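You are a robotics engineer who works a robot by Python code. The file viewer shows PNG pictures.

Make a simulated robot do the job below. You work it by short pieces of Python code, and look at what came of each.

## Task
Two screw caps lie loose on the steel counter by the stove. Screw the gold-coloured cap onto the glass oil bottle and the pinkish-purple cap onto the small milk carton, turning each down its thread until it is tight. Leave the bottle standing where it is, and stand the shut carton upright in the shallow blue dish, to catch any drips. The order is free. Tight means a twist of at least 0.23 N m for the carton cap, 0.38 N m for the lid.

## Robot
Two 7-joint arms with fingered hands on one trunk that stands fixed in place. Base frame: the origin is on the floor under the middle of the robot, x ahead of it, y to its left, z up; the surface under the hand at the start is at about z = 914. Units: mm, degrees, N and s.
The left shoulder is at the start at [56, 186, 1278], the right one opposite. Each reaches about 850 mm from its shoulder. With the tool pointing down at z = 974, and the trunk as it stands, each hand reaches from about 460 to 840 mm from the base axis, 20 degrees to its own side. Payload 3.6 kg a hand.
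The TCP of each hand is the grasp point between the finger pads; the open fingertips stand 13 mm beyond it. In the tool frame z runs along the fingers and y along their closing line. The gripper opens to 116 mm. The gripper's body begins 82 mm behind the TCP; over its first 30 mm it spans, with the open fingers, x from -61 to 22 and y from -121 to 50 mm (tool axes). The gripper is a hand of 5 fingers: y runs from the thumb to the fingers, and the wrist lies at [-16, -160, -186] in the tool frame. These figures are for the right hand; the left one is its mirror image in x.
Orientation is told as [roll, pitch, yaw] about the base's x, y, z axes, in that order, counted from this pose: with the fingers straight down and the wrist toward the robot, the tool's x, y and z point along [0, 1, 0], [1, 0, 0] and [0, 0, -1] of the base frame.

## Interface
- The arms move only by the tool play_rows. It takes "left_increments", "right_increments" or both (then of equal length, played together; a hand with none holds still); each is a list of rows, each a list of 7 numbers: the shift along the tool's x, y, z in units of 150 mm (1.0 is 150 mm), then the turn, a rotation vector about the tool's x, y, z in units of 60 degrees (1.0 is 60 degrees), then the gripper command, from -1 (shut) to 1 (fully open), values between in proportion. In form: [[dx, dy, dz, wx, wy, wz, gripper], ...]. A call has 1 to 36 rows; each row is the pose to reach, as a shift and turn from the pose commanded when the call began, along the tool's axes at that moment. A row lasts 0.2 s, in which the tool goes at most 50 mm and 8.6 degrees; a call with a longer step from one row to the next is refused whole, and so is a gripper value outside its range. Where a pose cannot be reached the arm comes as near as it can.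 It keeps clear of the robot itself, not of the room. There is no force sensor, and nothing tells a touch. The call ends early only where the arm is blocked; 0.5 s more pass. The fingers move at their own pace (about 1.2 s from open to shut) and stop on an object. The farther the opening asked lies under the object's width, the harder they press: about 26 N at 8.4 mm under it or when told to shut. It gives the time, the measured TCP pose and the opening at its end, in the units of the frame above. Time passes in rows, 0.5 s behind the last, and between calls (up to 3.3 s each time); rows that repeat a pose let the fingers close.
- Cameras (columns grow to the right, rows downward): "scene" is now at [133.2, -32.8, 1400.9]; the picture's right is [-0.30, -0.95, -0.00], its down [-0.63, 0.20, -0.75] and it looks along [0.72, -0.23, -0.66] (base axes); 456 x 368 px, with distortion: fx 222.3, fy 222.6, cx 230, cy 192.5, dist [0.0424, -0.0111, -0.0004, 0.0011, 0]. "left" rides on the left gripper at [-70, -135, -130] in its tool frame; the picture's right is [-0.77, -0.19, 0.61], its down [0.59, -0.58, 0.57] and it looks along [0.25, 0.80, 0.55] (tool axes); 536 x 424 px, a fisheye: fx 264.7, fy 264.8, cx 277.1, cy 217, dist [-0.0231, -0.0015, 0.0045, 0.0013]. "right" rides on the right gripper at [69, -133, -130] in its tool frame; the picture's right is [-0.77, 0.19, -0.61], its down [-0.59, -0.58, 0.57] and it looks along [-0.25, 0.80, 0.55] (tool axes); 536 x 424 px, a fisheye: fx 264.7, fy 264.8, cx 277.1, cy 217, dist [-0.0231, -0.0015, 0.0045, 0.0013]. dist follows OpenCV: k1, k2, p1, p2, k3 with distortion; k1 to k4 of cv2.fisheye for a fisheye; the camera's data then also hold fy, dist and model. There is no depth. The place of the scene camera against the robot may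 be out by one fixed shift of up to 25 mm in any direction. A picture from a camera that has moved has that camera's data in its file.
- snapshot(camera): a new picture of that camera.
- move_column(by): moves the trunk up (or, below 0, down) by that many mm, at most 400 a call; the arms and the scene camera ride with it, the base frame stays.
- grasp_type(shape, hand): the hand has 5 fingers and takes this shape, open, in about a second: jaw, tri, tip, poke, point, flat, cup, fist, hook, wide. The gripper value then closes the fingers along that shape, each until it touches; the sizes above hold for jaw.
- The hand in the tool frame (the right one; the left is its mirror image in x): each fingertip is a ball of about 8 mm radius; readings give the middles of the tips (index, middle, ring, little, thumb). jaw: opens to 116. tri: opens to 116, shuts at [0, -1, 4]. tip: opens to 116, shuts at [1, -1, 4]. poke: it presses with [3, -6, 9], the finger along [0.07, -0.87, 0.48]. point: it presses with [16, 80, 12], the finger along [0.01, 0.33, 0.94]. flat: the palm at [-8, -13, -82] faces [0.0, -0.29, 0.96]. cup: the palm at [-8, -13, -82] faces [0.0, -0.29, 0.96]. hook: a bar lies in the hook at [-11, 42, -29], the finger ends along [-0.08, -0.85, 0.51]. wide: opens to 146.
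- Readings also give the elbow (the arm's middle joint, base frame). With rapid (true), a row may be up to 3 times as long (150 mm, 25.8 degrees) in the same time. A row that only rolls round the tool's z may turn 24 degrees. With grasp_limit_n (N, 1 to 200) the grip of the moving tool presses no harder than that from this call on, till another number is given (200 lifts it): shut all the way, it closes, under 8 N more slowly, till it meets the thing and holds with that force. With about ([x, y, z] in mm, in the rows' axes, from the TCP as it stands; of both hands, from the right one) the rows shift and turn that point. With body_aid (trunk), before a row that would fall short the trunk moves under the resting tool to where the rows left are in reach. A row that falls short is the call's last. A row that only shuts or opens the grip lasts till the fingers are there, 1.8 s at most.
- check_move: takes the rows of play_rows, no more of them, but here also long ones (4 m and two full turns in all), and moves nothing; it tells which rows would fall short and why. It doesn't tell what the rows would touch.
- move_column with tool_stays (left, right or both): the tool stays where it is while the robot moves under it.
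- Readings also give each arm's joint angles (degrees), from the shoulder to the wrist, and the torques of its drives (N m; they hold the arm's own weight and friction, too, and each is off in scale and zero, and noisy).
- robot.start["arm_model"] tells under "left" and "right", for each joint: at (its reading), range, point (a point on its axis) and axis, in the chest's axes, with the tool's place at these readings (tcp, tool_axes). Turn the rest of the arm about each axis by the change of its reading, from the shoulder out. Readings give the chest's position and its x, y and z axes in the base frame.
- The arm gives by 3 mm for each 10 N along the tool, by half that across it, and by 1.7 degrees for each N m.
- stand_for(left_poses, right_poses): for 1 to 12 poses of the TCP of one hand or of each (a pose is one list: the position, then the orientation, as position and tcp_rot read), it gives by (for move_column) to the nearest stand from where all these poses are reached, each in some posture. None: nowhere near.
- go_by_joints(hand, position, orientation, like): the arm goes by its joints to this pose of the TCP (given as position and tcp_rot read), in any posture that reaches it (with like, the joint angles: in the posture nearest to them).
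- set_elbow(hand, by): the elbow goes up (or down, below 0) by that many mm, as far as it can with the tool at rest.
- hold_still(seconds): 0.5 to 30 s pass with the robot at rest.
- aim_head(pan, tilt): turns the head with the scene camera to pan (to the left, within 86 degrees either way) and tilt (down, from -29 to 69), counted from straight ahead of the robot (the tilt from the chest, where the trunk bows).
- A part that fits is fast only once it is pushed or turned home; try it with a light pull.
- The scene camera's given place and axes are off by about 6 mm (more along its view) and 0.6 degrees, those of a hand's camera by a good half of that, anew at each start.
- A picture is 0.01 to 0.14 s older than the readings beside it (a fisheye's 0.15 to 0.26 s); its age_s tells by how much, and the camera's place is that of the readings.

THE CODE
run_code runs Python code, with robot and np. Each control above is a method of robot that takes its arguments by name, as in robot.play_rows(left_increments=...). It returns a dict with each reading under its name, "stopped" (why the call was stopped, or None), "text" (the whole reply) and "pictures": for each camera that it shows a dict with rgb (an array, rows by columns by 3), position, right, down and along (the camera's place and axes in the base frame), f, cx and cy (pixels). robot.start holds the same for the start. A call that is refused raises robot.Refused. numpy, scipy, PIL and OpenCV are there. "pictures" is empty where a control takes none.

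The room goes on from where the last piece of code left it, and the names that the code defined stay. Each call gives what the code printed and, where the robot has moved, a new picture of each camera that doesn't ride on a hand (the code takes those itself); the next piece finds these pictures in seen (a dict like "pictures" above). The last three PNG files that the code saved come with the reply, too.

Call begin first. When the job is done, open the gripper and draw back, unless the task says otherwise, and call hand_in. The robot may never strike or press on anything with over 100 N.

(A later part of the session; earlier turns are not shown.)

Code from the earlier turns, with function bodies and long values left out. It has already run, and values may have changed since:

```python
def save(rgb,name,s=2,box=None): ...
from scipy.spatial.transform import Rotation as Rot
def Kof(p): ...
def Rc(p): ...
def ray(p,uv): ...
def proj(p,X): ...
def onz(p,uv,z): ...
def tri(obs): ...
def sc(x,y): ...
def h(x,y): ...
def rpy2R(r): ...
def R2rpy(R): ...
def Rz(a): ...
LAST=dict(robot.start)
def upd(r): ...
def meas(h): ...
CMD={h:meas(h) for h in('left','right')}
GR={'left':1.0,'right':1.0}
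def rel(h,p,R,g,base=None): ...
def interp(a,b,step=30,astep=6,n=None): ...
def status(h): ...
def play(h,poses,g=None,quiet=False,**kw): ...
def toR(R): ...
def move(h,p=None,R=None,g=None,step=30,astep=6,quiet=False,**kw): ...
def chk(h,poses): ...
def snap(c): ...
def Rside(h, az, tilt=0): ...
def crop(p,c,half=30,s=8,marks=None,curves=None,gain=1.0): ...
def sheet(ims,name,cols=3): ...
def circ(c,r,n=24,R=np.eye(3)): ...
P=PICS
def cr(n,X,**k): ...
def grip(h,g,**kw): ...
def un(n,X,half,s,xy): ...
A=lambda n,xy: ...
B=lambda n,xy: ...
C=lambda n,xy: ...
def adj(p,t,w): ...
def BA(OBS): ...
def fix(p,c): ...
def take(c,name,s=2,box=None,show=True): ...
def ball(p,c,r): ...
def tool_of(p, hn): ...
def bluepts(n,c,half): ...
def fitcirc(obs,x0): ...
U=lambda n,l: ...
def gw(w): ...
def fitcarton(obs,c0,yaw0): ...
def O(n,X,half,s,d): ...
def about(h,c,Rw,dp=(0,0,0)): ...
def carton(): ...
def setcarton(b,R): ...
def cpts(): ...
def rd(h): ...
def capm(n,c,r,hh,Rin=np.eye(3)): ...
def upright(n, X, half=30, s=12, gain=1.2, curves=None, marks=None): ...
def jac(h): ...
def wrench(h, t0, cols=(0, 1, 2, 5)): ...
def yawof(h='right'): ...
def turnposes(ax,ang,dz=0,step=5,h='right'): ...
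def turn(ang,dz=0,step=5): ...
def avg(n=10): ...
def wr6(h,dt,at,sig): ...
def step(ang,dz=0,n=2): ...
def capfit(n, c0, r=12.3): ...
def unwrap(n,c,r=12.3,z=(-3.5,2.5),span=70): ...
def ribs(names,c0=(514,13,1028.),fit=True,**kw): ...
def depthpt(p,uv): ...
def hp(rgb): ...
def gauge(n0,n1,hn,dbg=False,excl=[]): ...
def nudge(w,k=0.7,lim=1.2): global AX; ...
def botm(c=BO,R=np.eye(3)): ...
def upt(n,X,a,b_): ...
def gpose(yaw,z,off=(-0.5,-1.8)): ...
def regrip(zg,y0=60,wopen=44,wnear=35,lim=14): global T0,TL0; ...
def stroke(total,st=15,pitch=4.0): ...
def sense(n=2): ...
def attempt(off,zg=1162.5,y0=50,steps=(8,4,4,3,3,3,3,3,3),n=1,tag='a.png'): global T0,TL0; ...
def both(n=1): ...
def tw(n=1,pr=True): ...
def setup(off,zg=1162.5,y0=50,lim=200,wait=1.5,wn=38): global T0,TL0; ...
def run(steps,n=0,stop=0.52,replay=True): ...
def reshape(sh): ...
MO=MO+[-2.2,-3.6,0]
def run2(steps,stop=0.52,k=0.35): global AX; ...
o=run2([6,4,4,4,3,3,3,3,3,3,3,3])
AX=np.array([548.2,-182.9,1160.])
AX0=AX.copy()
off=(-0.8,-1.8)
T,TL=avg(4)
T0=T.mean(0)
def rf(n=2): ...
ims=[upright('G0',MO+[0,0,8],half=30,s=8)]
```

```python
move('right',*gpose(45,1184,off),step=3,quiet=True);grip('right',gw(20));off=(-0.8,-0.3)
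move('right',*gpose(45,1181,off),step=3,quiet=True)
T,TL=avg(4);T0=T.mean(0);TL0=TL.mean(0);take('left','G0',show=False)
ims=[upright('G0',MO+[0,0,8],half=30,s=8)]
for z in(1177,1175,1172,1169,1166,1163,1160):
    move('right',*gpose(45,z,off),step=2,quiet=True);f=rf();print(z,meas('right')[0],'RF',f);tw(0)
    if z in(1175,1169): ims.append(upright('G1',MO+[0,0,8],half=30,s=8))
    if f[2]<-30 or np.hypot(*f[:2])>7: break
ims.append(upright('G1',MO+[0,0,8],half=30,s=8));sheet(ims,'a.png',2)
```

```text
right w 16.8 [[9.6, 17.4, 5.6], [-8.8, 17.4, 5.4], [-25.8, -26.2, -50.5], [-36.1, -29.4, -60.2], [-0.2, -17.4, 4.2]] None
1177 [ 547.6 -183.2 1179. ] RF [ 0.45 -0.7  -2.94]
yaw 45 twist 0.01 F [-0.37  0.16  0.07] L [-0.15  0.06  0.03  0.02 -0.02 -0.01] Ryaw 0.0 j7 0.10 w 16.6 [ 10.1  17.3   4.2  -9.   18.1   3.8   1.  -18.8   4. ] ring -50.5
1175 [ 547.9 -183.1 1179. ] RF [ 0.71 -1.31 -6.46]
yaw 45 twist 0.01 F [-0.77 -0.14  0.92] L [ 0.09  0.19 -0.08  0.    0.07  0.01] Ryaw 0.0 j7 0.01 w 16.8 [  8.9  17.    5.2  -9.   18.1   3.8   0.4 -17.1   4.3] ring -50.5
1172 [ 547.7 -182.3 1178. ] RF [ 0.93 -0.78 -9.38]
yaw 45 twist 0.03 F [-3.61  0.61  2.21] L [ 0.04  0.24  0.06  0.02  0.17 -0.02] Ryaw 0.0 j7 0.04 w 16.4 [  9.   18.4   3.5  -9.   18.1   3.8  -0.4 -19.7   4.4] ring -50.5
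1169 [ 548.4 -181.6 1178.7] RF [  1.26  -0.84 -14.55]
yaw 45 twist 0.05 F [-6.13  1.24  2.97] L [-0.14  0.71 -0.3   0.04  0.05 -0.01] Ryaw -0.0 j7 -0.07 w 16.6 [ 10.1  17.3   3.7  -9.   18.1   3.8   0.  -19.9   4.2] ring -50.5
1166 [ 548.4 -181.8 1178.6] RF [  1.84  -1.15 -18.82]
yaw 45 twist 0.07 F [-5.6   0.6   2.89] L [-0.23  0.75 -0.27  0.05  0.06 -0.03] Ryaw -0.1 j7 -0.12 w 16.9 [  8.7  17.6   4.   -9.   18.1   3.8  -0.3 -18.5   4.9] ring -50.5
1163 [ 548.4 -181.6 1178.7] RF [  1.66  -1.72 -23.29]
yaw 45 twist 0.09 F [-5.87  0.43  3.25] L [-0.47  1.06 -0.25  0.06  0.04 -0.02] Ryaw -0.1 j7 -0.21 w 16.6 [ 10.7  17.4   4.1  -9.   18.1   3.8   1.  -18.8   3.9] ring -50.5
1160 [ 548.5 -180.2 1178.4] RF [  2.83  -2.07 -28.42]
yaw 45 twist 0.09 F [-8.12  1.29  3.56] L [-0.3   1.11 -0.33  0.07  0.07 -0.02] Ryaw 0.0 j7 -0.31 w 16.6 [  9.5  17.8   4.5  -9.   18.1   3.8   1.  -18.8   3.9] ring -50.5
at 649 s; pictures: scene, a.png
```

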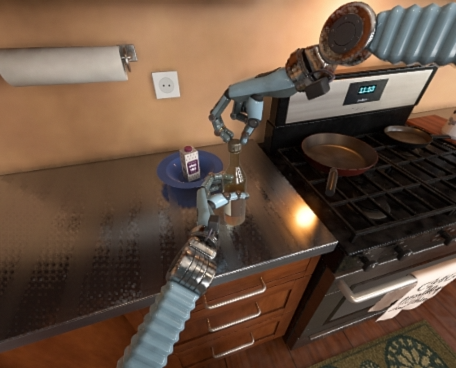

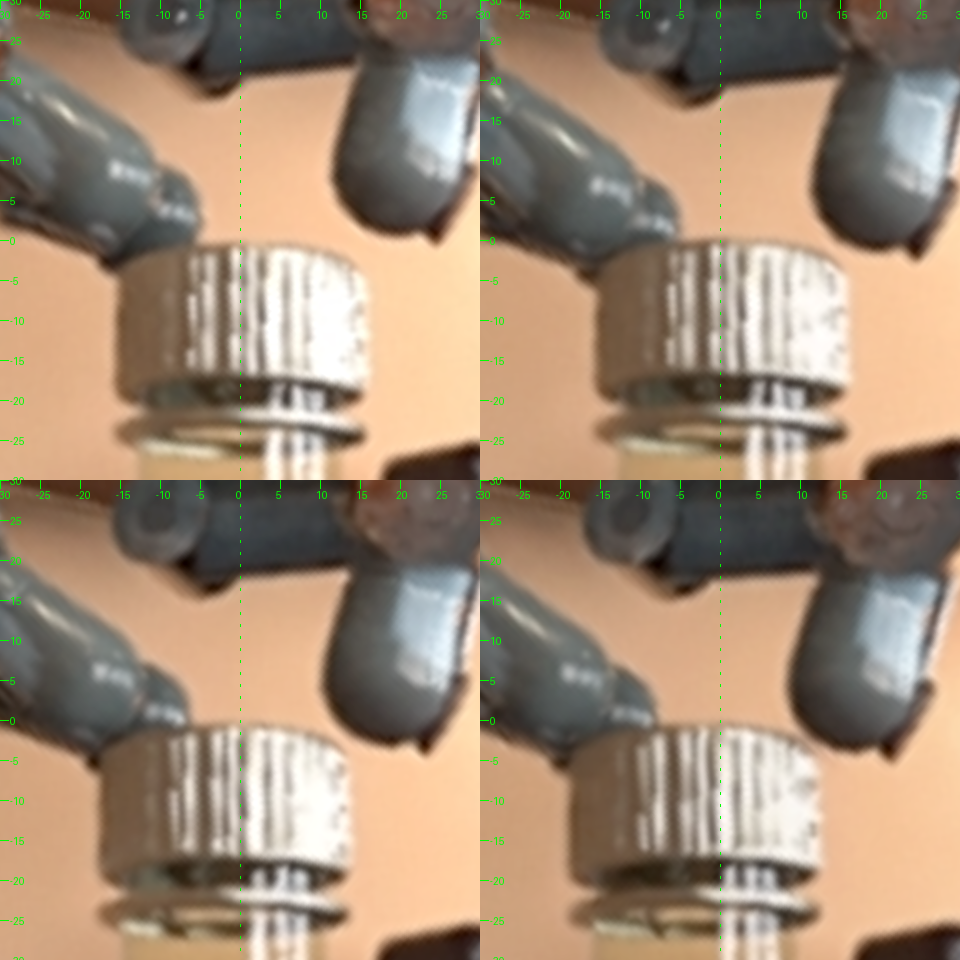

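```python
move('right',*gpose(45,1186,off),step=3,quiet=True)
reshape('jaw');upd(robot.hold_still(seconds=0.5));take('left','L65',show=False);take('right','R54',show=False)
im0=[upright('L65',MO,half=30,s=8),upright('R54',MO,half=30,s=8)]
def run3(steps,stop=0.52,drop=0.1):
    out=[]
    for s_ in steps:
        play('right',turnposes(AX,-s_,0,4),quiet=True);t,w=tw(1);out.append(t);tp=np.array(LAST['right_fingertips']);P['LS%d'%len(out)]=P['G1']
        if t>stop or np.hypot(*w[:2])>5 or t<max(out)-drop: break
    print('peak %.2f'%max(out),LAST['right_fingertips']);return out
setup((8.0,-1.5),zg=1163.5);print(LAST['right_fingertips']);im0.append(upright('G1',MO,half=30,s=8))
o=run3([6,4,4,3,3,3,3,3,3])
sheet(im0+[upright('LS%d'%i,MO,half=30,s=8) for i in(1,max(1,len(o)-1),len(o))],'a.png',3)
```

```text
right w 48.3 [[8.6, 31.0, 3.9], [-10.4, 32.1, 3.5], [-28.0, 33.3, 0.2], [-43.1, 35.6, -16.4], [-0.5, -33.2, 4.5]] None
right w 46.1 [[7.8, 28.5, 3.9], [-10.0, 31.4, 4.5], [-27.9, 31.9, -0.6], [-43.1, 35.6, -16.4], [0.3, -30.7, 5.6]] None
right w 38.0 [[9.3, 27.4, 3.7], [-10.0, 25.3, 4.3], [-28.1, 28.2, -0.1], [-44.1, 31.6, -17.6], [-0.1, -27.4, 3.6]] None
right w 16.3 [[8.1, 12.8, 3.8], [-9.3, 24.6, 3.4], [-28.5, 16.4, 0.3], [-44.4, 18.9, -16.8], [0.7, -12.5, 3.8]] None
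yaw 50 twist -0.07 F [-2.47  1.56 -0.18] L [ 0.93 -1.15  0.1   0.04  0.1  -0.01] Ryaw -0.2 j7 0.08 w 14.0 [  9.4   7.8   3.3 -10.5  22.9   4.    1.  -12.    2.4] ring 0.5
[[9.4, 7.8, 3.3], [-10.5, 22.9, 4.0], [-27.4, 14.9, 0.5], [-43.6, 14.2, -17.4], [1.0, -12.0, 2.4]]
yaw 44 twist -0.03 F [-2.93  2.94 -0.1 ] L [ 1.04 -1.35  0.21  0.05  0.13 -0.11] Ryaw -0.0 j7 0.08 w 13.3 [  7.7   5.8   3.1 -10.8  22.2   3.9   0.7  -9.6   1.7] ring 0.0
yaw 40 twist -0.01 F [-1.75  2.05 -0.3 ] L [ 0.87 -1.4   0.26  0.05  0.14 -0.15] Ryaw -0.1 j7 0.07 w 12.1 [  8.3   2.9   3.   -9.4  21.8   3.7   1.4 -10.1   2.5] ring -0.9
yaw 36 twist 0.03 F [-2.33  2.52 -0.5 ] L [ 0.89 -1.38  0.34  0.07  0.14 -0.21] Ryaw 0.1 j7 0.17 w 11.2 [  8.    3.1   2.9  -9.3  22.2   3.7  -0.6 -10.7   3.7] ring -0.9
yaw 33 twist 0.04 F [-2.16  2.72 -0.53] L [ 0.91 -1.66  0.47  0.08  0.15 -0.26] Ryaw 0.1 j7 0.13 w 10.9 [  7.3   0.5   1.7  -9.9  21.9   4.9  -0.6 -10.7   3.7] ring -1.1
yaw 30 twist 0.08 F [-1.82  3.02 -0.58] L [ 0.67 -1.65  0.54  0.09  0.13 -0.34] Ryaw 0.3 j7 0.09 w 10.9 [  7.   -0.2   2.2  -9.9  21.9   4.9  -0.6 -10.7   3.7] ring -1.1
yaw 27 twist -0.06 F [ 0.84  5.08 -1.58] L [-0.34 -3.17  1.18  0.19  0.01 -0.28] Ryaw 0.0 j7 0.01 w 8.0 [ 8.1  3.8  3.7 -9.9 14.1  4.1  1.3 -2.6  1.3] ring -0.6
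peak 0.08 [[8.1, 3.8, 3.7], [-9.9, 14.1, 4.1], [-27.1, 16.3, -0.6], [-44.4, 11.3, -17.0], [1.3, -2.6, 1.3]]
at 670 s; pictures: scene, a.png
```

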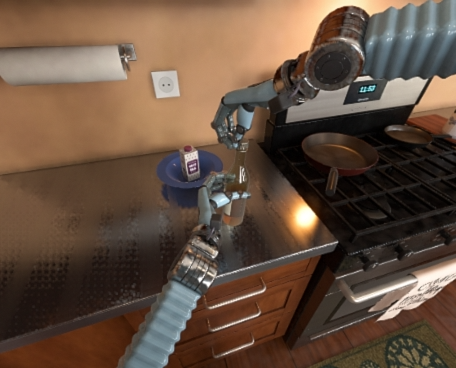

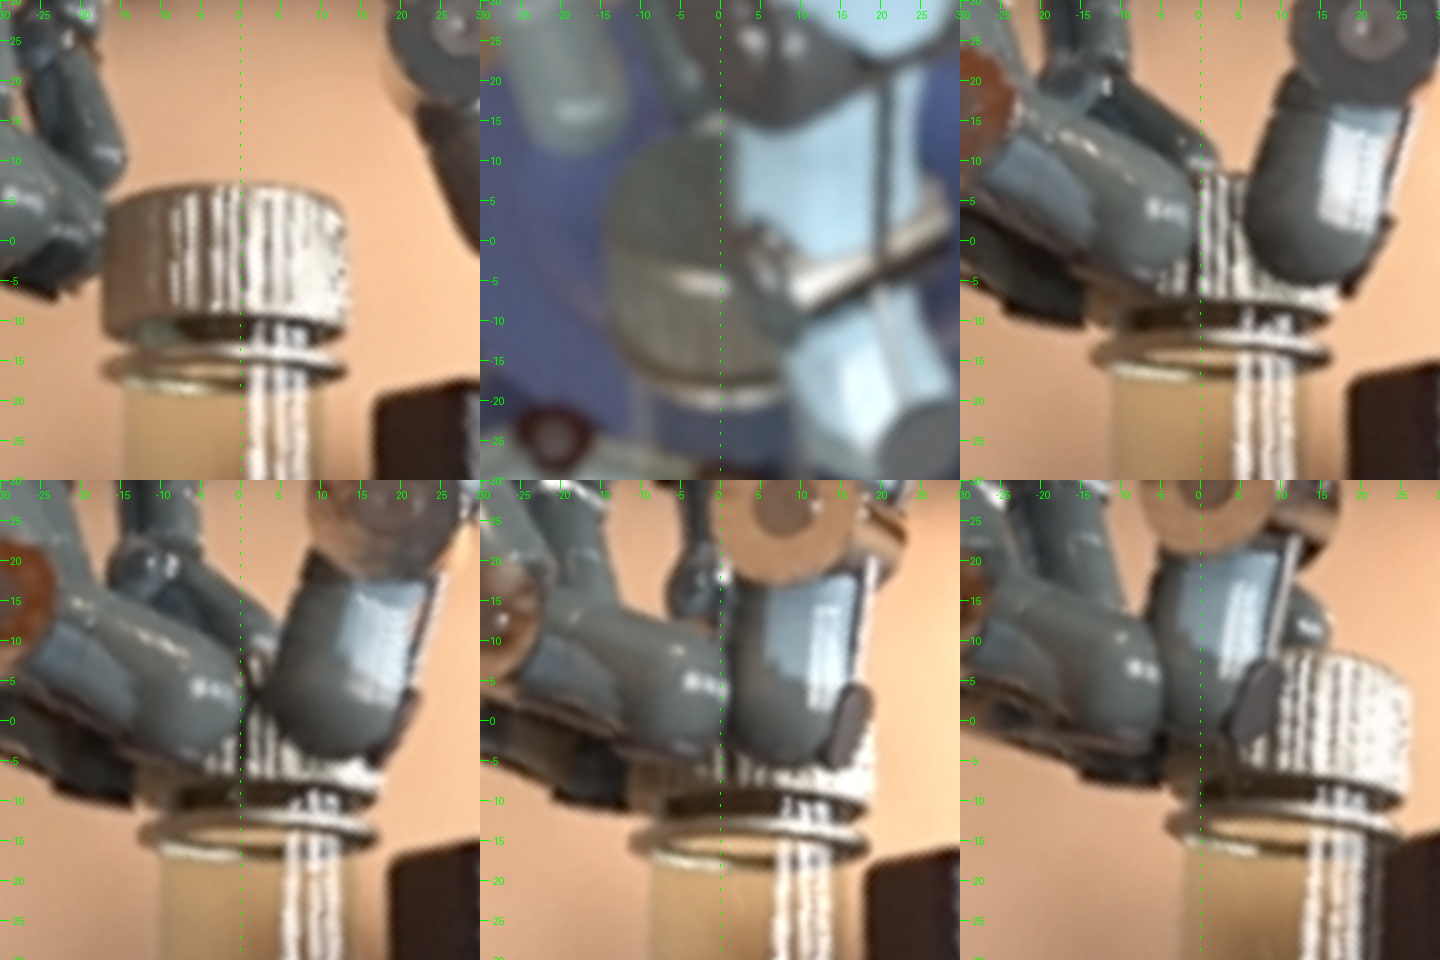

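```python
grip('right',gw(30));grip('right',gw(60));move('right',CMD['right'][0]+[0,0,45],step=8,quiet=True);move('right',*gpose(45,1205),quiet=True)
upd(robot.grasp_type(shape='tri',hand='right'));GR['right']=1.0;grip('right',gw(50))
def restand():
    grip('left',gw(67));upd(robot.hold_still(seconds=1));grip('left',gw(74));upd(robot.hold_still(seconds=1.5))
    grip('left',gw(67));grip('left',-1);upd(robot.hold_still(seconds=1.0))
restand()
take('left','L66',show=False);take('right','R55',show=False)
sheet([upright(n,[549,-182,1010],half=90,s=4) for n in('L64','L66')]+[upright(n,MO,half=36,s=10) for n in('L66','R55')],'a.png',2)
```

```text
right w 27.4 [[7.8, 22.3, 5.5], [-10.3, 22.4, 4.3], [-27.5, 23.5, 0.0], [-42.6, 25.7, -15.6], [-0.1, -24.1, 3.7]] None
right w 60.1 [[8.3, 37.5, 5.6], [-10.3, 37.8, 3.9], [-26.3, 37.8, 0.4], [-44.2, 40.8, -15.8], [-0.4, -38.0, 4.8]] None
right w 49.5 [[9.2, 32.4, 4.6], [-9.9, 31.7, 3.1], [-24.4, -27.4, -50.5], [-38.0, -29.2, -59.9], [-0.9, -32.5, 5.5]] None
left w 66.9 [[-8.9, 42.0, 6.4], [8.8, 43.2, 4.6], [27.5, 43.4, -0.4], [44.7, 36.7, -15.9], [0.0, -38.2, 6.5]] None
left w 75.8 [[-9.4, 43.7, 4.8], [8.8, 45.2, 5.0], [27.0, 46.5, -0.5], [44.7, 47.6, -16.0], [0.3, -45.5, 4.1]] None
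left w 66.1 [[-8.5, 39.5, 5.8], [8.9, 40.0, 5.4], [27.5, 39.7, -1.0], [43.1, 38.4, -15.6], [0.0, -39.7, 6.6]] None
left w 62.0 [[-8.2, 39.0, 5.0], [9.8, 39.6, 4.9], [26.8, 41.1, -0.1], [43.2, 36.5, -15.1], [0.4, -36.5, 5.3]] None
at 686 s; pictures: scene, a.png
```

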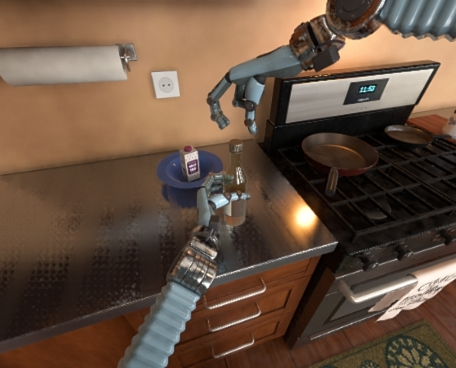

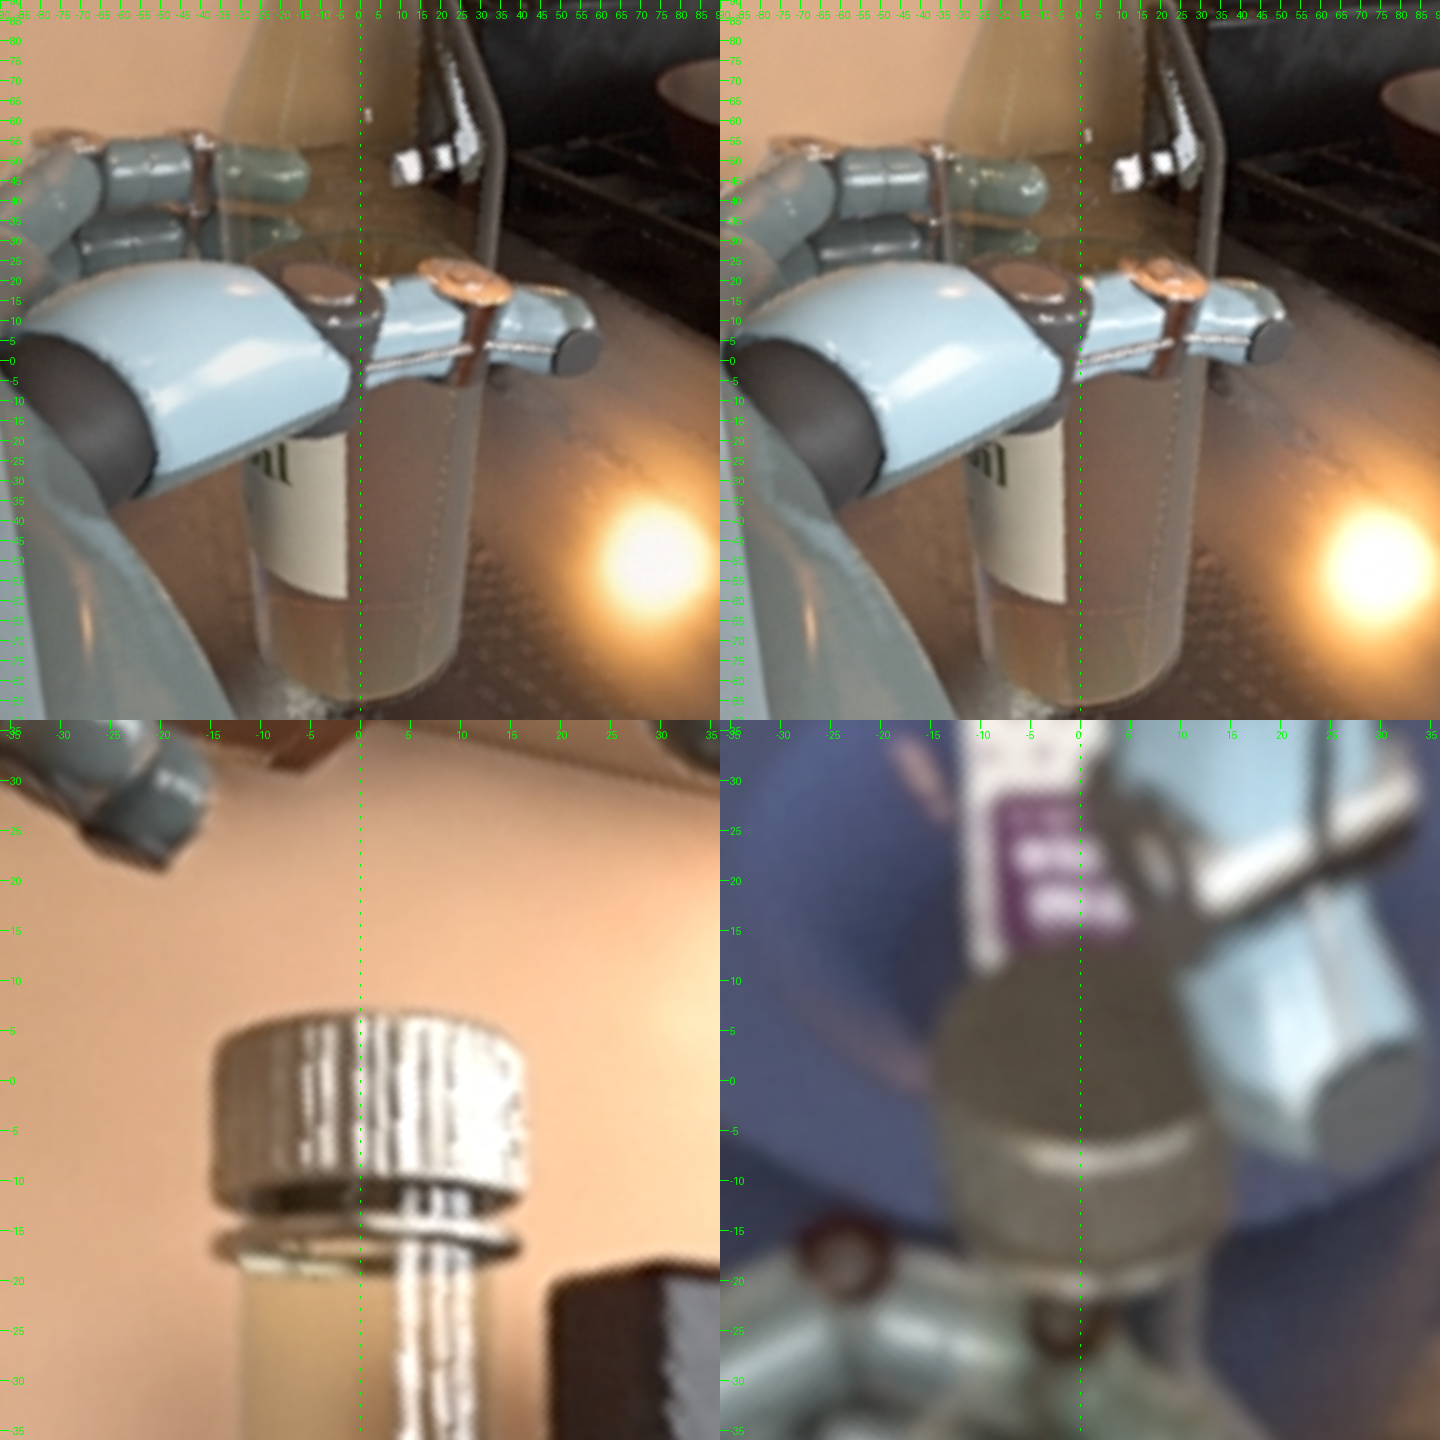

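```python
grip('right',gw(3));off=(-0.8,-0.3)
move('right',*gpose(45,1183,off),step=6,quiet=True)
T,TL=avg(4);T0=T.mean(0);TL0=TL.mean(0);take('left','G0',show=False)
move('right',*gpose(45,1176.5,off),step=2,quiet=True);print(rf(3));tw(0)
p0=CMD['right'][0].copy();dv=np.array([.49,.87,0])
for s_ in(2,4,6,8,6,3,0,-3,-5,-7,-9,-5,0):
    move('right',p0+dv*s_,step=1.5,quiet=True);f=rf(2);w=wrench('left',TL0,cols=(0,1,2));print(s_,'R',f,'along %.2f'%(f@dv),'L %.2f'%(w@dv),meas('right')[0])
    if abs(f@dv)>5.5: break
take('left','G1',show=False)
move('right',*gpose(45,1186,off),step=3,quiet=True);print(rf(3))
sheet([upright(n,MO+[0,0,8],half=30,s=8) for n in('G0','G1')],'a.png')
```

```text
right w 1.8 [[9.7, 9.1, 2.5], [-9.7, 9.1, 3.8], [-25.9, -26.3, -52.1], [-35.8, -28.2, -61.3], [0.3, -9.9, 3.8]] None
[ 0.51 -0.69 -3.11]
yaw 45 twist 0.02 F [-0.51  0.58  0.59] L [ 0.05  0.09  0.09 -0.1   0.09 -0.03] Ryaw 0.1 j7 0.10 w 2.4 [ 8.7  8.5  4.6 -9.7  9.1  3.8  0.3 -9.9  3.8] ring -51.2
2 R [ 1.27  1.34 -3.21] along 1.79 L -0.88 [ 547.9 -182.3 1178.5]
4 R [ 0.16  0.   -0.81] along 0.08 L 0.10 [ 549.9 -179.9 1177.3]
6 R [-0.1  -0.08 -0.2 ] along -0.12 L 0.42 [ 550.9 -178.1 1177.4]
8 R [-0.08 -0.25 -0.36] along -0.26 L -0.24 [ 550.7 -176.8 1176.5]
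6 R [ 0.08 -0.23 -0.68] along -0.16 L -0.11 [ 550.9 -177.5 1177.1]
3 R [ 0.31  0.03 -0.98] along 0.18 L -0.01 [ 549.7 -180.3 1177. ]
0 R [ 0.09 -0.17 -0.79] along -0.10 L 0.12 [ 548.5 -183.6 1177.1]
-3 R [-0.06  0.06 -0.85] along 0.02 L 0.20 [ 547.9 -185.1 1177.4]
-5 R [ 0.31  0.62 -1.31] along 0.69 L -0.24 [ 546.5 -187.8 1178.5]
-7 R [-0.05 -0.05 -1.21] along -0.07 L -0.10 [ 544.6 -189.5 1176.5]
-9 R [-0.05 -0.26 -1.21] along -0.25 L -0.01 [ 544.3 -191.3 1176.7]
-5 R [-0.01 -0.04 -0.49] along -0.04 L -0.60 [ 545.1 -187.  1177.3]
0 R [ 0.24 -0.22 -0.75] along -0.08 L -0.20 [ 547.7 -182.3 1177.5]
[ 0.05  0.11 -0.04]
at 722 s; pictures: scene, a.png
```

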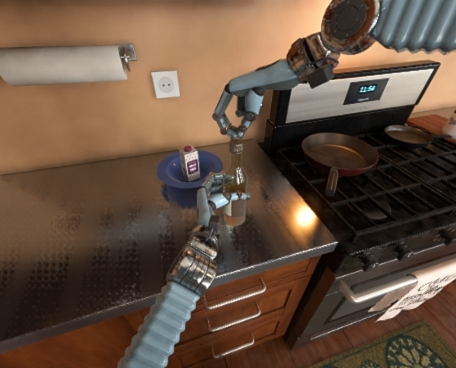

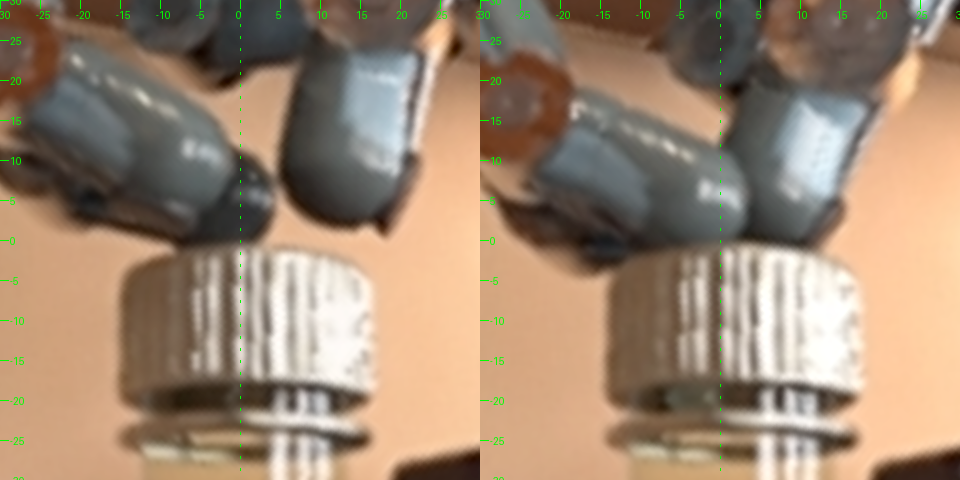

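```python
grip('right',gw(30));off=(-0.8,-22)
move('right',*gpose(45,1184,off),step=6,quiet=True)
T,TL=avg(4);T0=T.mean(0);TL0=TL.mean(0);take('left','G0',show=False)
move('right',*gpose(45,1175.5,off),step=2,quiet=True);print(rf(3));tw(0)
p0=CMD['right'][0].copy();dv=CMD['right'][1][:,1]
for s_ in(2,4,6,8,5,2,0,-2,-4,-6,-8,-4,0):
    move('right',p0+dv*s_,step=1.5,quiet=True);f=rf(2);w=wrench('left',TL0,cols=(0,1,2));print(s_,'R',f,'along %.2f'%(f@dv),'L %.2f'%(w@dv),meas('right')[0],LAST['right_fingertips'][:2])
    if abs(f@dv)>5.5: break
take('left','G1',show=False)
move('right',CMD['right'][0]+[0,0,12],step=3,quiet=True);print(rf(3))
sheet([upright(n,MO+[0,0,8],half=30,s=8) for n in('G0','G1')],'a.png')
```

```text
right w 30.3 [[8.3, 23.2, 3.9], [-10.4, 22.9, 3.5], [-24.3, -24.5, -51.3], [-36.8, -28.0, -61.1], [0.8, -24.4, 5.0]] None
[ 0.25 -0.48 -4.37]
yaw 45 twist -0.00 F [-0.72 -0.45  0.37] L [-0.19  0.24  0.06  0.02  0.02  0.04] Ryaw 0.1 j7 0.08 w 30.2 [  8.7  22.9   5.5 -10.4  22.9   3.5   0.8 -24.4   5. ] ring -51.3
2 R [ 1.64  0.68 -5.48] along 1.64 L -2.22 [ 534.2 -197.2 1178. ] [[8.2, 24.7, 3.9], [-10.4, 22.9, 3.5]]
4 R [ 0.32 -0.54 -4.42] along -0.16 L -0.57 [ 534.4 -195.1 1178.6] [[8.9, 21.9, 4.1], [-10.4, 22.9, 3.5]]
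6 R [ 0.85 -0.54 -4.44] along 0.21 L -1.68 [ 535.9 -194.8 1179.5] [[9.0, 22.1, 5.0], [-10.4, 22.9, 3.5]]
8 R [ 0.79 -0.49 -4.45] along 0.21 L -1.31 [ 538.5 -192.7 1177.4] [[9.5, 23.1, 4.0], [-10.4, 22.9, 3.5]]
5 R [-0.74 -1.74 -4.76] along -1.75 L 0.92 [ 537.5 -195.3 1179.3] [[8.7, 23.0, 4.5], [-10.4, 22.9, 3.5]]
2 R [-1.09 -1.54 -5.35] along -1.86 L 1.05 [ 535.3 -197.1 1179.1] [[10.9, 22.9, 5.4], [-10.4, 22.9, 3.5]]
0 R [-0.74 -1.85 -4.8 ] along -1.83 L 0.92 [ 532.2 -197.9 1178.6] [[9.0, 23.5, 3.7], [-10.4, 22.9, 3.5]]
-2 R [-1.57 -1.26 -4.11] along -2.00 L 0.62 [ 530.5 -199.2 1177.4] [[9.4, 22.1, 5.5], [-10.4, 22.9, 3.5]]
-4 R [-0.91 -1.38 -4.03] along -1.62 L 0.71 [ 529.6 -200.6 1178.9] [[8.8, 23.9, 4.6], [-10.4, 22.9, 3.5]]
-6 R [-0.66 -1.06 -4.14] along -1.22 L 0.89 [ 530.  -201.4 1179. ] [[8.8, 21.7, 4.8], [-10.4, 22.9, 3.5]]
-8 R [-0.54 -1.2  -4.32] along -1.23 L 0.94 [ 527.5 -204.3 1178.5] [[9.9, 22.0, 4.1], [-10.4, 22.9, 3.5]]
-4 R [ 0.68  0.32 -4.63] along 0.71 L -1.41 [ 529.1 -203.  1179.8] [[9.7, 24.3, 4.2], [-10.4, 22.9, 3.5]]
0 R [ 0.39  0.14 -5.55] along 0.37 L -1.74 [ 533.5 -198.5 1180.1] [[9.5, 22.7, 5.3], [-10.4, 22.9, 3.5]]
[-0.04 -0.13  0.37]
at 758 s; pictures: scene, a.png
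```

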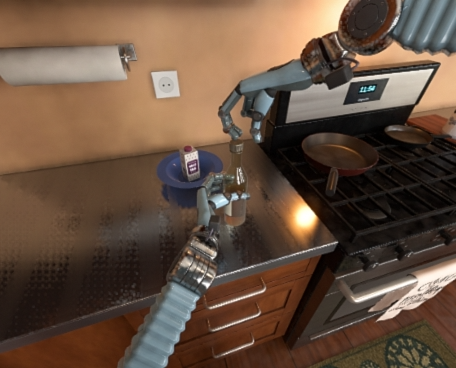

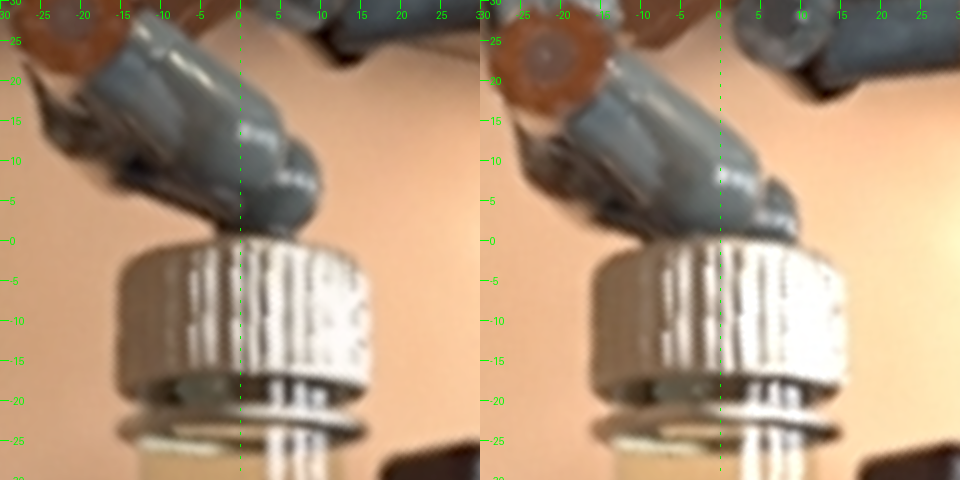

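```python
AX=np.array([548.7,-182.9,1160.]);AX0=AX.copy();off=(-1.5,-1.5)
def wpose(yaw,z):
    p,R=gpose(yaw,z,off);return p,R@Rot.from_euler('x',-2,degrees=True).as_matrix()
grip('right',gw(36));move('right',*wpose(48,1186),step=6,quiet=True);move('right',*wpose(48,1174.5),step=4,quiet=True)
T,TL=avg(4);T0=T.mean(0);TL0=TL.mean(0);take('left','G0',show=False)
ims=[]
def look():
    f=rf(2);print('z',CMD['right'][0][2].round(1),meas('right')[0],'RF',f);tw(0);ims.append(upright('G1',MO+[0,0,5],half=30,s=8));return f
look()
grip('right',-1,grasp_limit_n=4);upd(robot.hold_still(seconds=1));look()
move('right',CMD['right'][0]-[0,0,4],step=2,quiet=True);look()
grip('right',-1,grasp_limit_n=10);look()
sheet(ims,'a.png',2)
```

```text
right w 34.2 [[9.2, 25.7, 5.0], [-10.2, 25.2, 4.2], [-24.3, -24.5, -51.3], [-36.8, -28.4, -60.1], [-0.3, -25.8, 3.5]] None
z 1174.5 [ 548.  -184.  1175.6] RF [-0.04  0.08  0.09]
yaw 48 twist 0.03 F [ 0.95 -0.07 -0.64] L [-0.18  0.05  0.4  -0.02  0.06 -0.05] Ryaw -0.1 j7 0.17 w 34.2 [  9.2  25.7   5.  -10.2  25.2   4.2  -0.3 -25.8   3.5] ring -51.3
right w 15.3 [[10.1, 18.2, 5.7], [-8.6, 18.2, 4.5], [-25.3, -25.4, -57.1], [-37.2, -28.3, -65.4], [0.4, -19.1, 4.6]] None
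z 1174.5 [ 548.9 -183.6 1177.6] RF [-2.38 -1.2  -3.11]
yaw 48 twist 0.05 F [ 3.42  0.72 -0.86] L [-0.5   0.04  0.56 -0.02 -0.01 -0.09] Ryaw -0.2 j7 0.15 w 13.8 [  9.8  15.    4.6  -9.   16.    4.8   0.  -13.    2.8] ring -60.3
z 1170.5 [ 549.  -183.  1177.2] RF [ -2.7   -1.52 -10.54]
yaw 48 twist 0.04 F [ 2.39  1.25 -0.31] L [-0.49  0.13  0.51 -0.02 -0.   -0.06] Ryaw -0.1 j7 0.04 w 13.8 [  9.8  15.    4.6  -9.   16.    4.8   0.  -13.    2.8] ring -60.3
right w 14.1 [[8.7, 15.2, 4.3], [-9.4, 15.9, 3.8], [-25.6, -24.6, -63.4], [-36.2, -27.2, -70.1], [0.2, -13.7, 2.2]] None
z 1170.5 [ 549.2 -183.9 1176.8] RF [-2.59 -1.64 -9.83]
yaw 48 twist 0.04 F [2.91 1.35 0.38] L [-0.53  0.17  0.48 -0.07 -0.01 -0.06] Ryaw -0.1 j7 0.03 w 14.3 [  8.7  15.2   4.3  -9.4  15.9   3.8   0.2 -13.7   2.2] ring -64.8
at 770 s; pictures: scene, a.png
```

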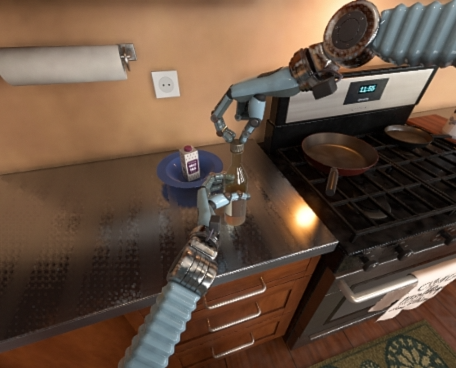

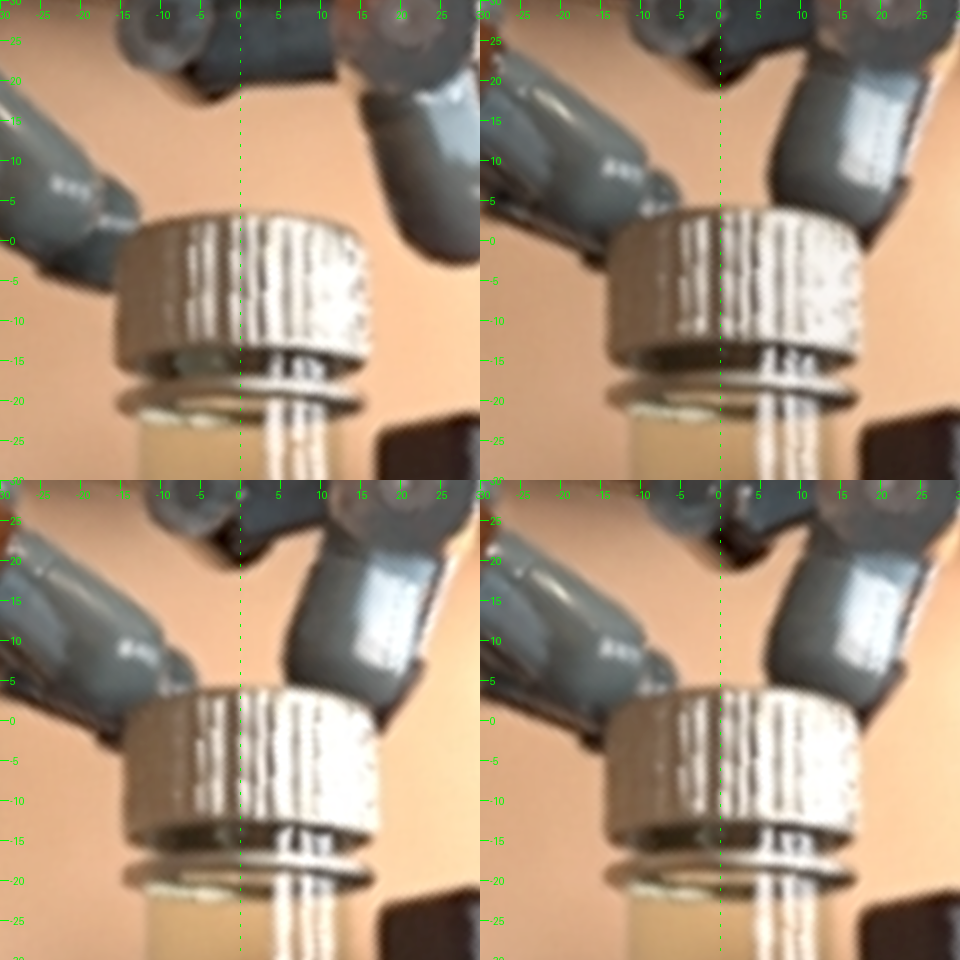

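```python
move('right',*wpose(48,1186),step=4,quiet=True);grip('right',gw(36));grip('right',gw(25),grasp_limit_n=200)
off=(-1.5,-0.6)
move('right',*wpose(48,1181),step=4,quiet=True)
T,TL=avg(4);T0=T.mean(0);TL0=TL.mean(0);take('left','G0',show=False);ims=[]
look()
for z in(1177,1175,1173.5,1172,1170.5,1169):
    move('right',*wpose(48,z),step=2,quiet=True);f=look()
    if f[2]<-4: break
sheet(ims[:1]+ims[-3:],'a.png',2)
```

```text
right w 37.0 [[9.0, 24.2, 4.0], [-8.8, 24.7, 4.8], [-25.7, -26.4, -51.5], [-35.4, -29.1, -60.0], [-0.6, -26.7, 4.4]] None
right w 24.9 [[9.7, 19.8, 4.8], [-8.8, 20.2, 4.1], [-26.1, -26.8, -51.0], [-37.1, -28.9, -59.8], [-0.2, -21.2, 4.4]] None
z 1181.0 [ 549.7 -184.  1181.9] RF [ 0.35  0.27 -0.39]
yaw 48 twist 0.00 F [ 0.07 -0.04  0.03] L [-0.01 -0.    0.01 -0.   -0.   -0.  ] Ryaw -0.1 j7 0.17 w 25.4 [  9.1  20.4   4.1  -8.8  20.8   4.5  -0.2 -21.2   4.4] ring -51.7
z 1177.0 [ 549.4 -183.6 1177.2] RF [ 0.09  0.18 -0.12]
yaw 48 twist 0.01 F [ 1.2  -0.5  -0.98] L [-0.11  0.12  0.51 -0.04  0.08 -0.01] Ryaw -0.1 j7 0.18 w 25.4 [  9.1  20.4   4.1  -8.8  20.8   4.5  -0.2 -21.2   4.4] ring -51.7
z 1175.0 [ 548.3 -185.1 1176.1] RF [-0.16 -0.06  0.21]
yaw 48 twist 0.01 F [ 1.18 -0.04 -1.46] L [-0.13  0.09  0.47 -0.02  0.08 -0.01] Ryaw -0.1 j7 0.19 w 25.4 [  9.1  20.4   4.1  -8.8  20.8   4.5  -0.2 -21.2   4.4] ring -51.7
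z 1173.5 [ 547.1 -183.6 1174.8] RF [-0.04 -0.01 -0.43]
yaw 48 twist 0.02 F [ 0.81  0.31 -1.38] L [-0.13  0.12  0.52 -0.02  0.09 -0.01] Ryaw -0.1 j7 0.20 w 25.2 [  9.8  20.4   3.5  -8.8  20.8   4.5  -0.2 -21.2   4.4] ring -51.7
z 1172.0 [ 548.6 -184.6 1172.9] RF [ 0.44 -0.31 -1.54]
yaw 48 twist 0.03 F [-0.36  0.74 -1.38] L [-0.3   0.03  0.39 -0.01 -0.04 -0.05] Ryaw -0.1 j7 0.15 w 24.7 [ 10.   20.8   4.4  -8.8  20.8   4.5   0.2 -21.7   3.1] ring -51.7
z 1170.5 [ 548.  -183.9 1171.7] RF [ 0.55 -0.32 -1.79]
yaw 48 twist 0.03 F [ 0.82  0.03 -1.38] L [-0.25  0.09  0.41 -0.02 -0.03 -0.04] Ryaw -0.1 j7 0.12 w 24.4 [  9.9  20.8   4.5  -8.8  20.8   4.5  -0.4 -22.4   4.2] ring -51.7
z 1169.0 [ 548.  -184.  1171.3] RF [ 0.97 -0.23 -2.61]
yaw 48 twist 0.03 F [ 0.22  0.35 -1.35] L [-0.21  0.1   0.58 -0.01  0.07 -0.03] Ryaw -0.1 j7 0.14 w 26.0 [ 10.2  20.    4.4  -8.8  20.8   4.5   0.2 -21.5   2.9] ring -51.7
at 787 s; pictures: scene, a.png
```

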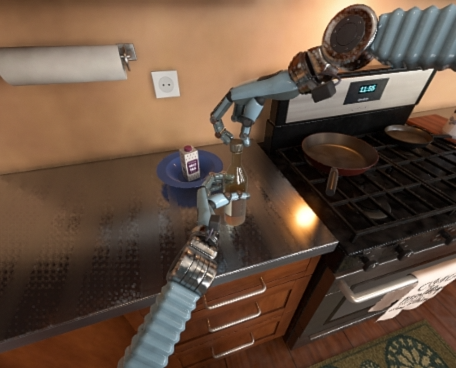

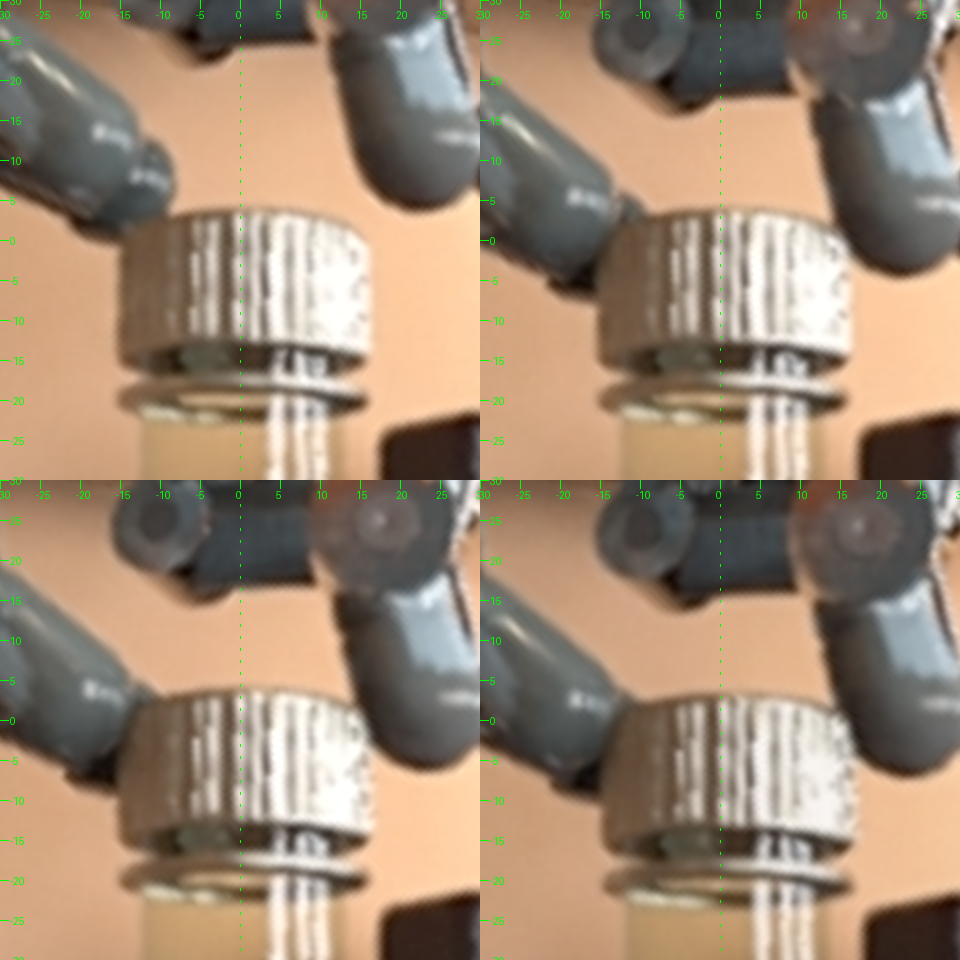

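```python
TILT=-7
def wpose(yaw,z):
    p,R=gpose(yaw,z,off);return p,R@Rot.from_euler('x',TILT,degrees=True).as_matrix()
move('right',CMD['right'][0]+[0,0,16],step=4,quiet=True);grip('right',gw(34));grip('right',gw(22.5))
off=(-1.5,-1.2)
move('right',*wpose(48,1183),step=4,quiet=True)
T,TL=avg(4);T0=T.mean(0);TL0=TL.mean(0);take('left','G0',show=False);ims=[]
look()
for z in(1177,1175,1173.5,1172,1170.5,1169):
    move('right',*wpose(48,z),step=2,quiet=True);f=look()
    if f[2]<-3.5: break
sheet(ims[:1]+ims[-3:],'a.png',2)
```

```text
right w 34.9 [[10.1, 25.1, 5.0], [-8.5, 23.9, 3.9], [-26.2, -26.6, -51.7], [-37.1, -28.9, -59.8], [-0.8, -25.5, 3.5]] None
right w 21.9 [[9.1, 17.6, 4.8], [-9.7, 17.9, 3.8], [-26.2, -25.2, -51.5], [-35.5, -29.0, -60.8], [-0.1, -19.2, 4.2]] None
z 1183.0 [ 549.4 -186.3 1183.3] RF [ 0.08  0.07 -0.  ]
yaw 48 twist -0.01 F [ 0.15 -0.23  0.02] L [ 0.02  0.06 -0.    0.04  0.04  0.03] Ryaw -0.2 j7 0.19 w 22.4 [  8.3  19.5   5.3  -9.6  19.2   3.5  -0.3 -19.2   6.3] ring -51.3
z 1177.0 [ 548.  -184.9 1177.9] RF [ 0.65  0.44 -0.74]
yaw 48 twist -0.02 F [-1.72  0.48  0.82] L [ 0.14  0.02 -0.09  0.04  0.06  0.03] Ryaw -0.3 j7 0.15 w 22.7 [  8.3  19.5   5.3  -9.6  19.2   3.5   0.5 -20.2   5. ] ring -51.3
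z 1175.0 [ 547.9 -184.7 1175.6] RF [ 0.8   0.8  -0.77]
yaw 48 twist -0.01 F [-1.07 -1.01  0.58] L [0.08 0.2  0.03 0.03 0.08 0.04] Ryaw -0.1 j7 0.21 w 22.9 [  8.3  19.5   5.3  -9.6  19.2   3.5  -1.9 -20.2   4.9] ring -51.3
z 1173.5 [ 547.5 -185.7 1174.8] RF [ 0.73  0.39 -1.99]
yaw 48 twist -0.00 F [-3.31  0.03  0.86] L [ 0.1   0.21 -0.08  0.03  0.08  0.03] Ryaw -0.2 j7 0.16 w 22.9 [  9.9  18.9   3.4  -9.6  19.2   3.5   0.1 -19.7   5.3] ring -51.3
z 1172.0 [ 548.3 -184.4 1173.3] RF [ 1.19  0.24 -4.55]
yaw 48 twist 0.01 F [-2.11 -1.1   0.79] L [ 0.03  0.25 -0.01  0.03  0.11  0.  ] Ryaw -0.2 j7 0.10 w 23.1 [  9.2  18.3   4.5  -9.6  19.2   3.5   0.9 -20.4   4.9] ring -51.3
at 800 s; pictures: scene, a.png
```

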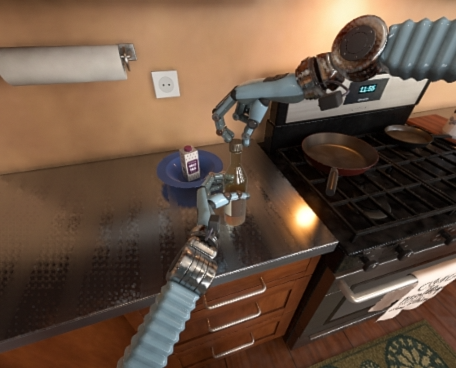

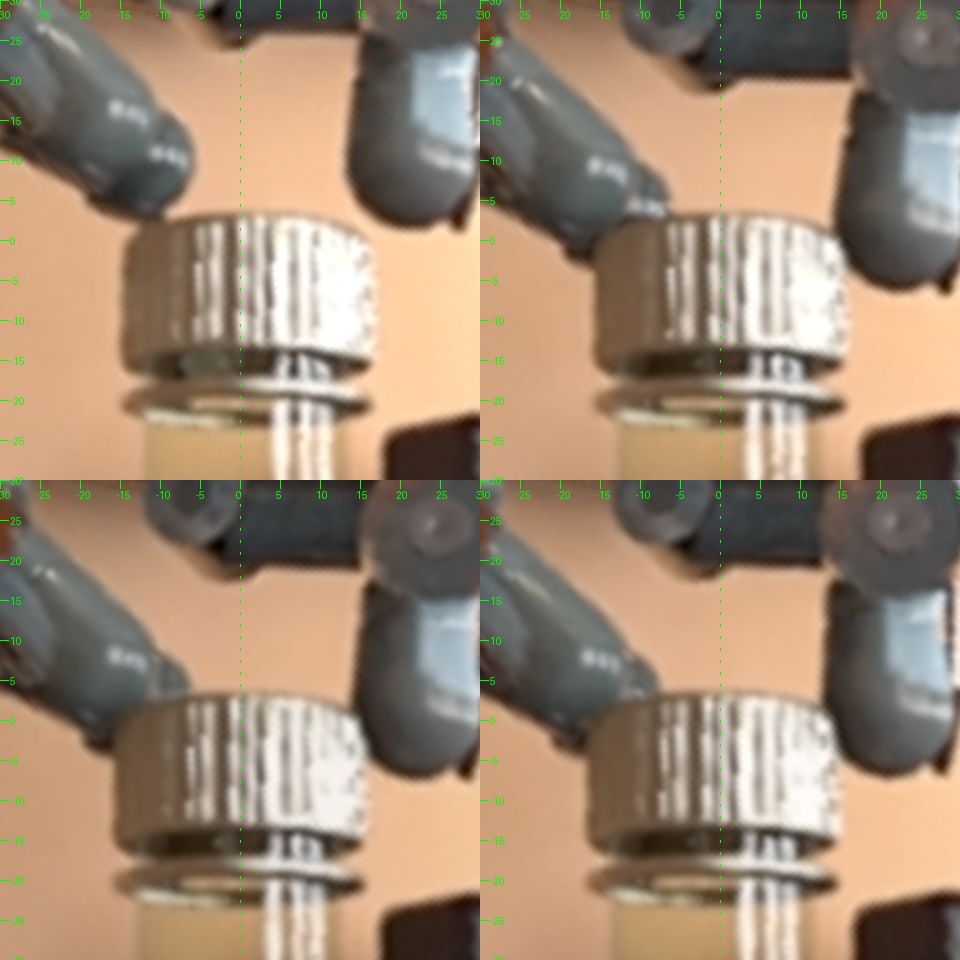

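```python
ims=[]
def down(dz,f):
    global AX
    d=np.r_[np.clip(-0.6*f[:2],-1.5,1.5),0];AX=AX+d;move('right',CMD['right'][0]+d-[0,0,dz],step=1.5,quiet=True);return look()
grip('right',-1,grasp_limit_n=5);f=look()
f=down(4,f)
if meas('right')[0][2]<1176 and LAST['right_fingertips'][4][1]<-15.5:
    grip('right',-1,grasp_limit_n=12);f=look()
    f=down(7,f)
sheet(ims,'a.png',2)
```

```text
right w 19.5 [[10.9, 15.9, 4.8], [-8.6, 17.9, 4.8], [-26.5, -26.0, -51.3], [-37.2, -29.5, -60.0], [-0.6, -21.5, 6.5]] None
z 1172.0 [ 547.6 -184.4 1173.7] RF [-0.2  -0.47 -4.59]
yaw 48 twist -0.01 F [-1.71 -0.1   2.14] L [-0.07  0.23 -0.24  0.04  0.01  0.04] Ryaw -0.2 j7 0.08 w 10.3 [ 10.3  16.4   3.5  -8.9  18.4   4.8  -0.5 -20.7   6.7] ring -60.4
z 1168.0 [ 547.8 -184.3 1175.2] RF [ 0.49 -0.25 -9.1 ]
yaw 48 twist 0.02 F [-3.45  0.33  3.01] L [-0.24  0.41 -0.06  0.03  0.03  0.02] Ryaw -0.3 j7 0.03 w 10.9 [ 10.3  16.4   3.5  -8.9  18.4   4.8  -0.5 -20.7   6.7] ring -62.0
right w 10.3 [[10.3, 16.4, 3.5], [-9.8, 17.0, 3.6], [-25.5, -25.1, -63.1], [-38.5, -28.0, -71.5], [0.0, -19.5, 6.2]] None
z 1168.0 [ 548.  -184.  1175.5] RF [ 0.11 -0.18 -9.49]
yaw 48 twist 0.03 F [-3.09  0.02  3.2 ] L [-0.29  0.58 -0.12  0.01  0.02  0.01] Ryaw -0.3 j7 0.01 w 20.4 [ 10.3  16.4   3.5  -9.8  17.    3.6   0.  -19.5   6.2] ring -63.1
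z 1161.0 [ 548.1 -183.9 1174.9] RF [  1.09  -0.7  -20.18]
yaw 48 twist 0.06 F [-4.98  0.84  4.02] L [-0.5   0.77 -0.02  0.02  0.03 -0.01] Ryaw -0.4 j7 -0.16 w 20.5 [ 10.3  16.4   3.5  -9.8  17.    3.6  -1.7 -20.8   6. ] ring -63.1
at 807 s; pictures: scene, a.png
```

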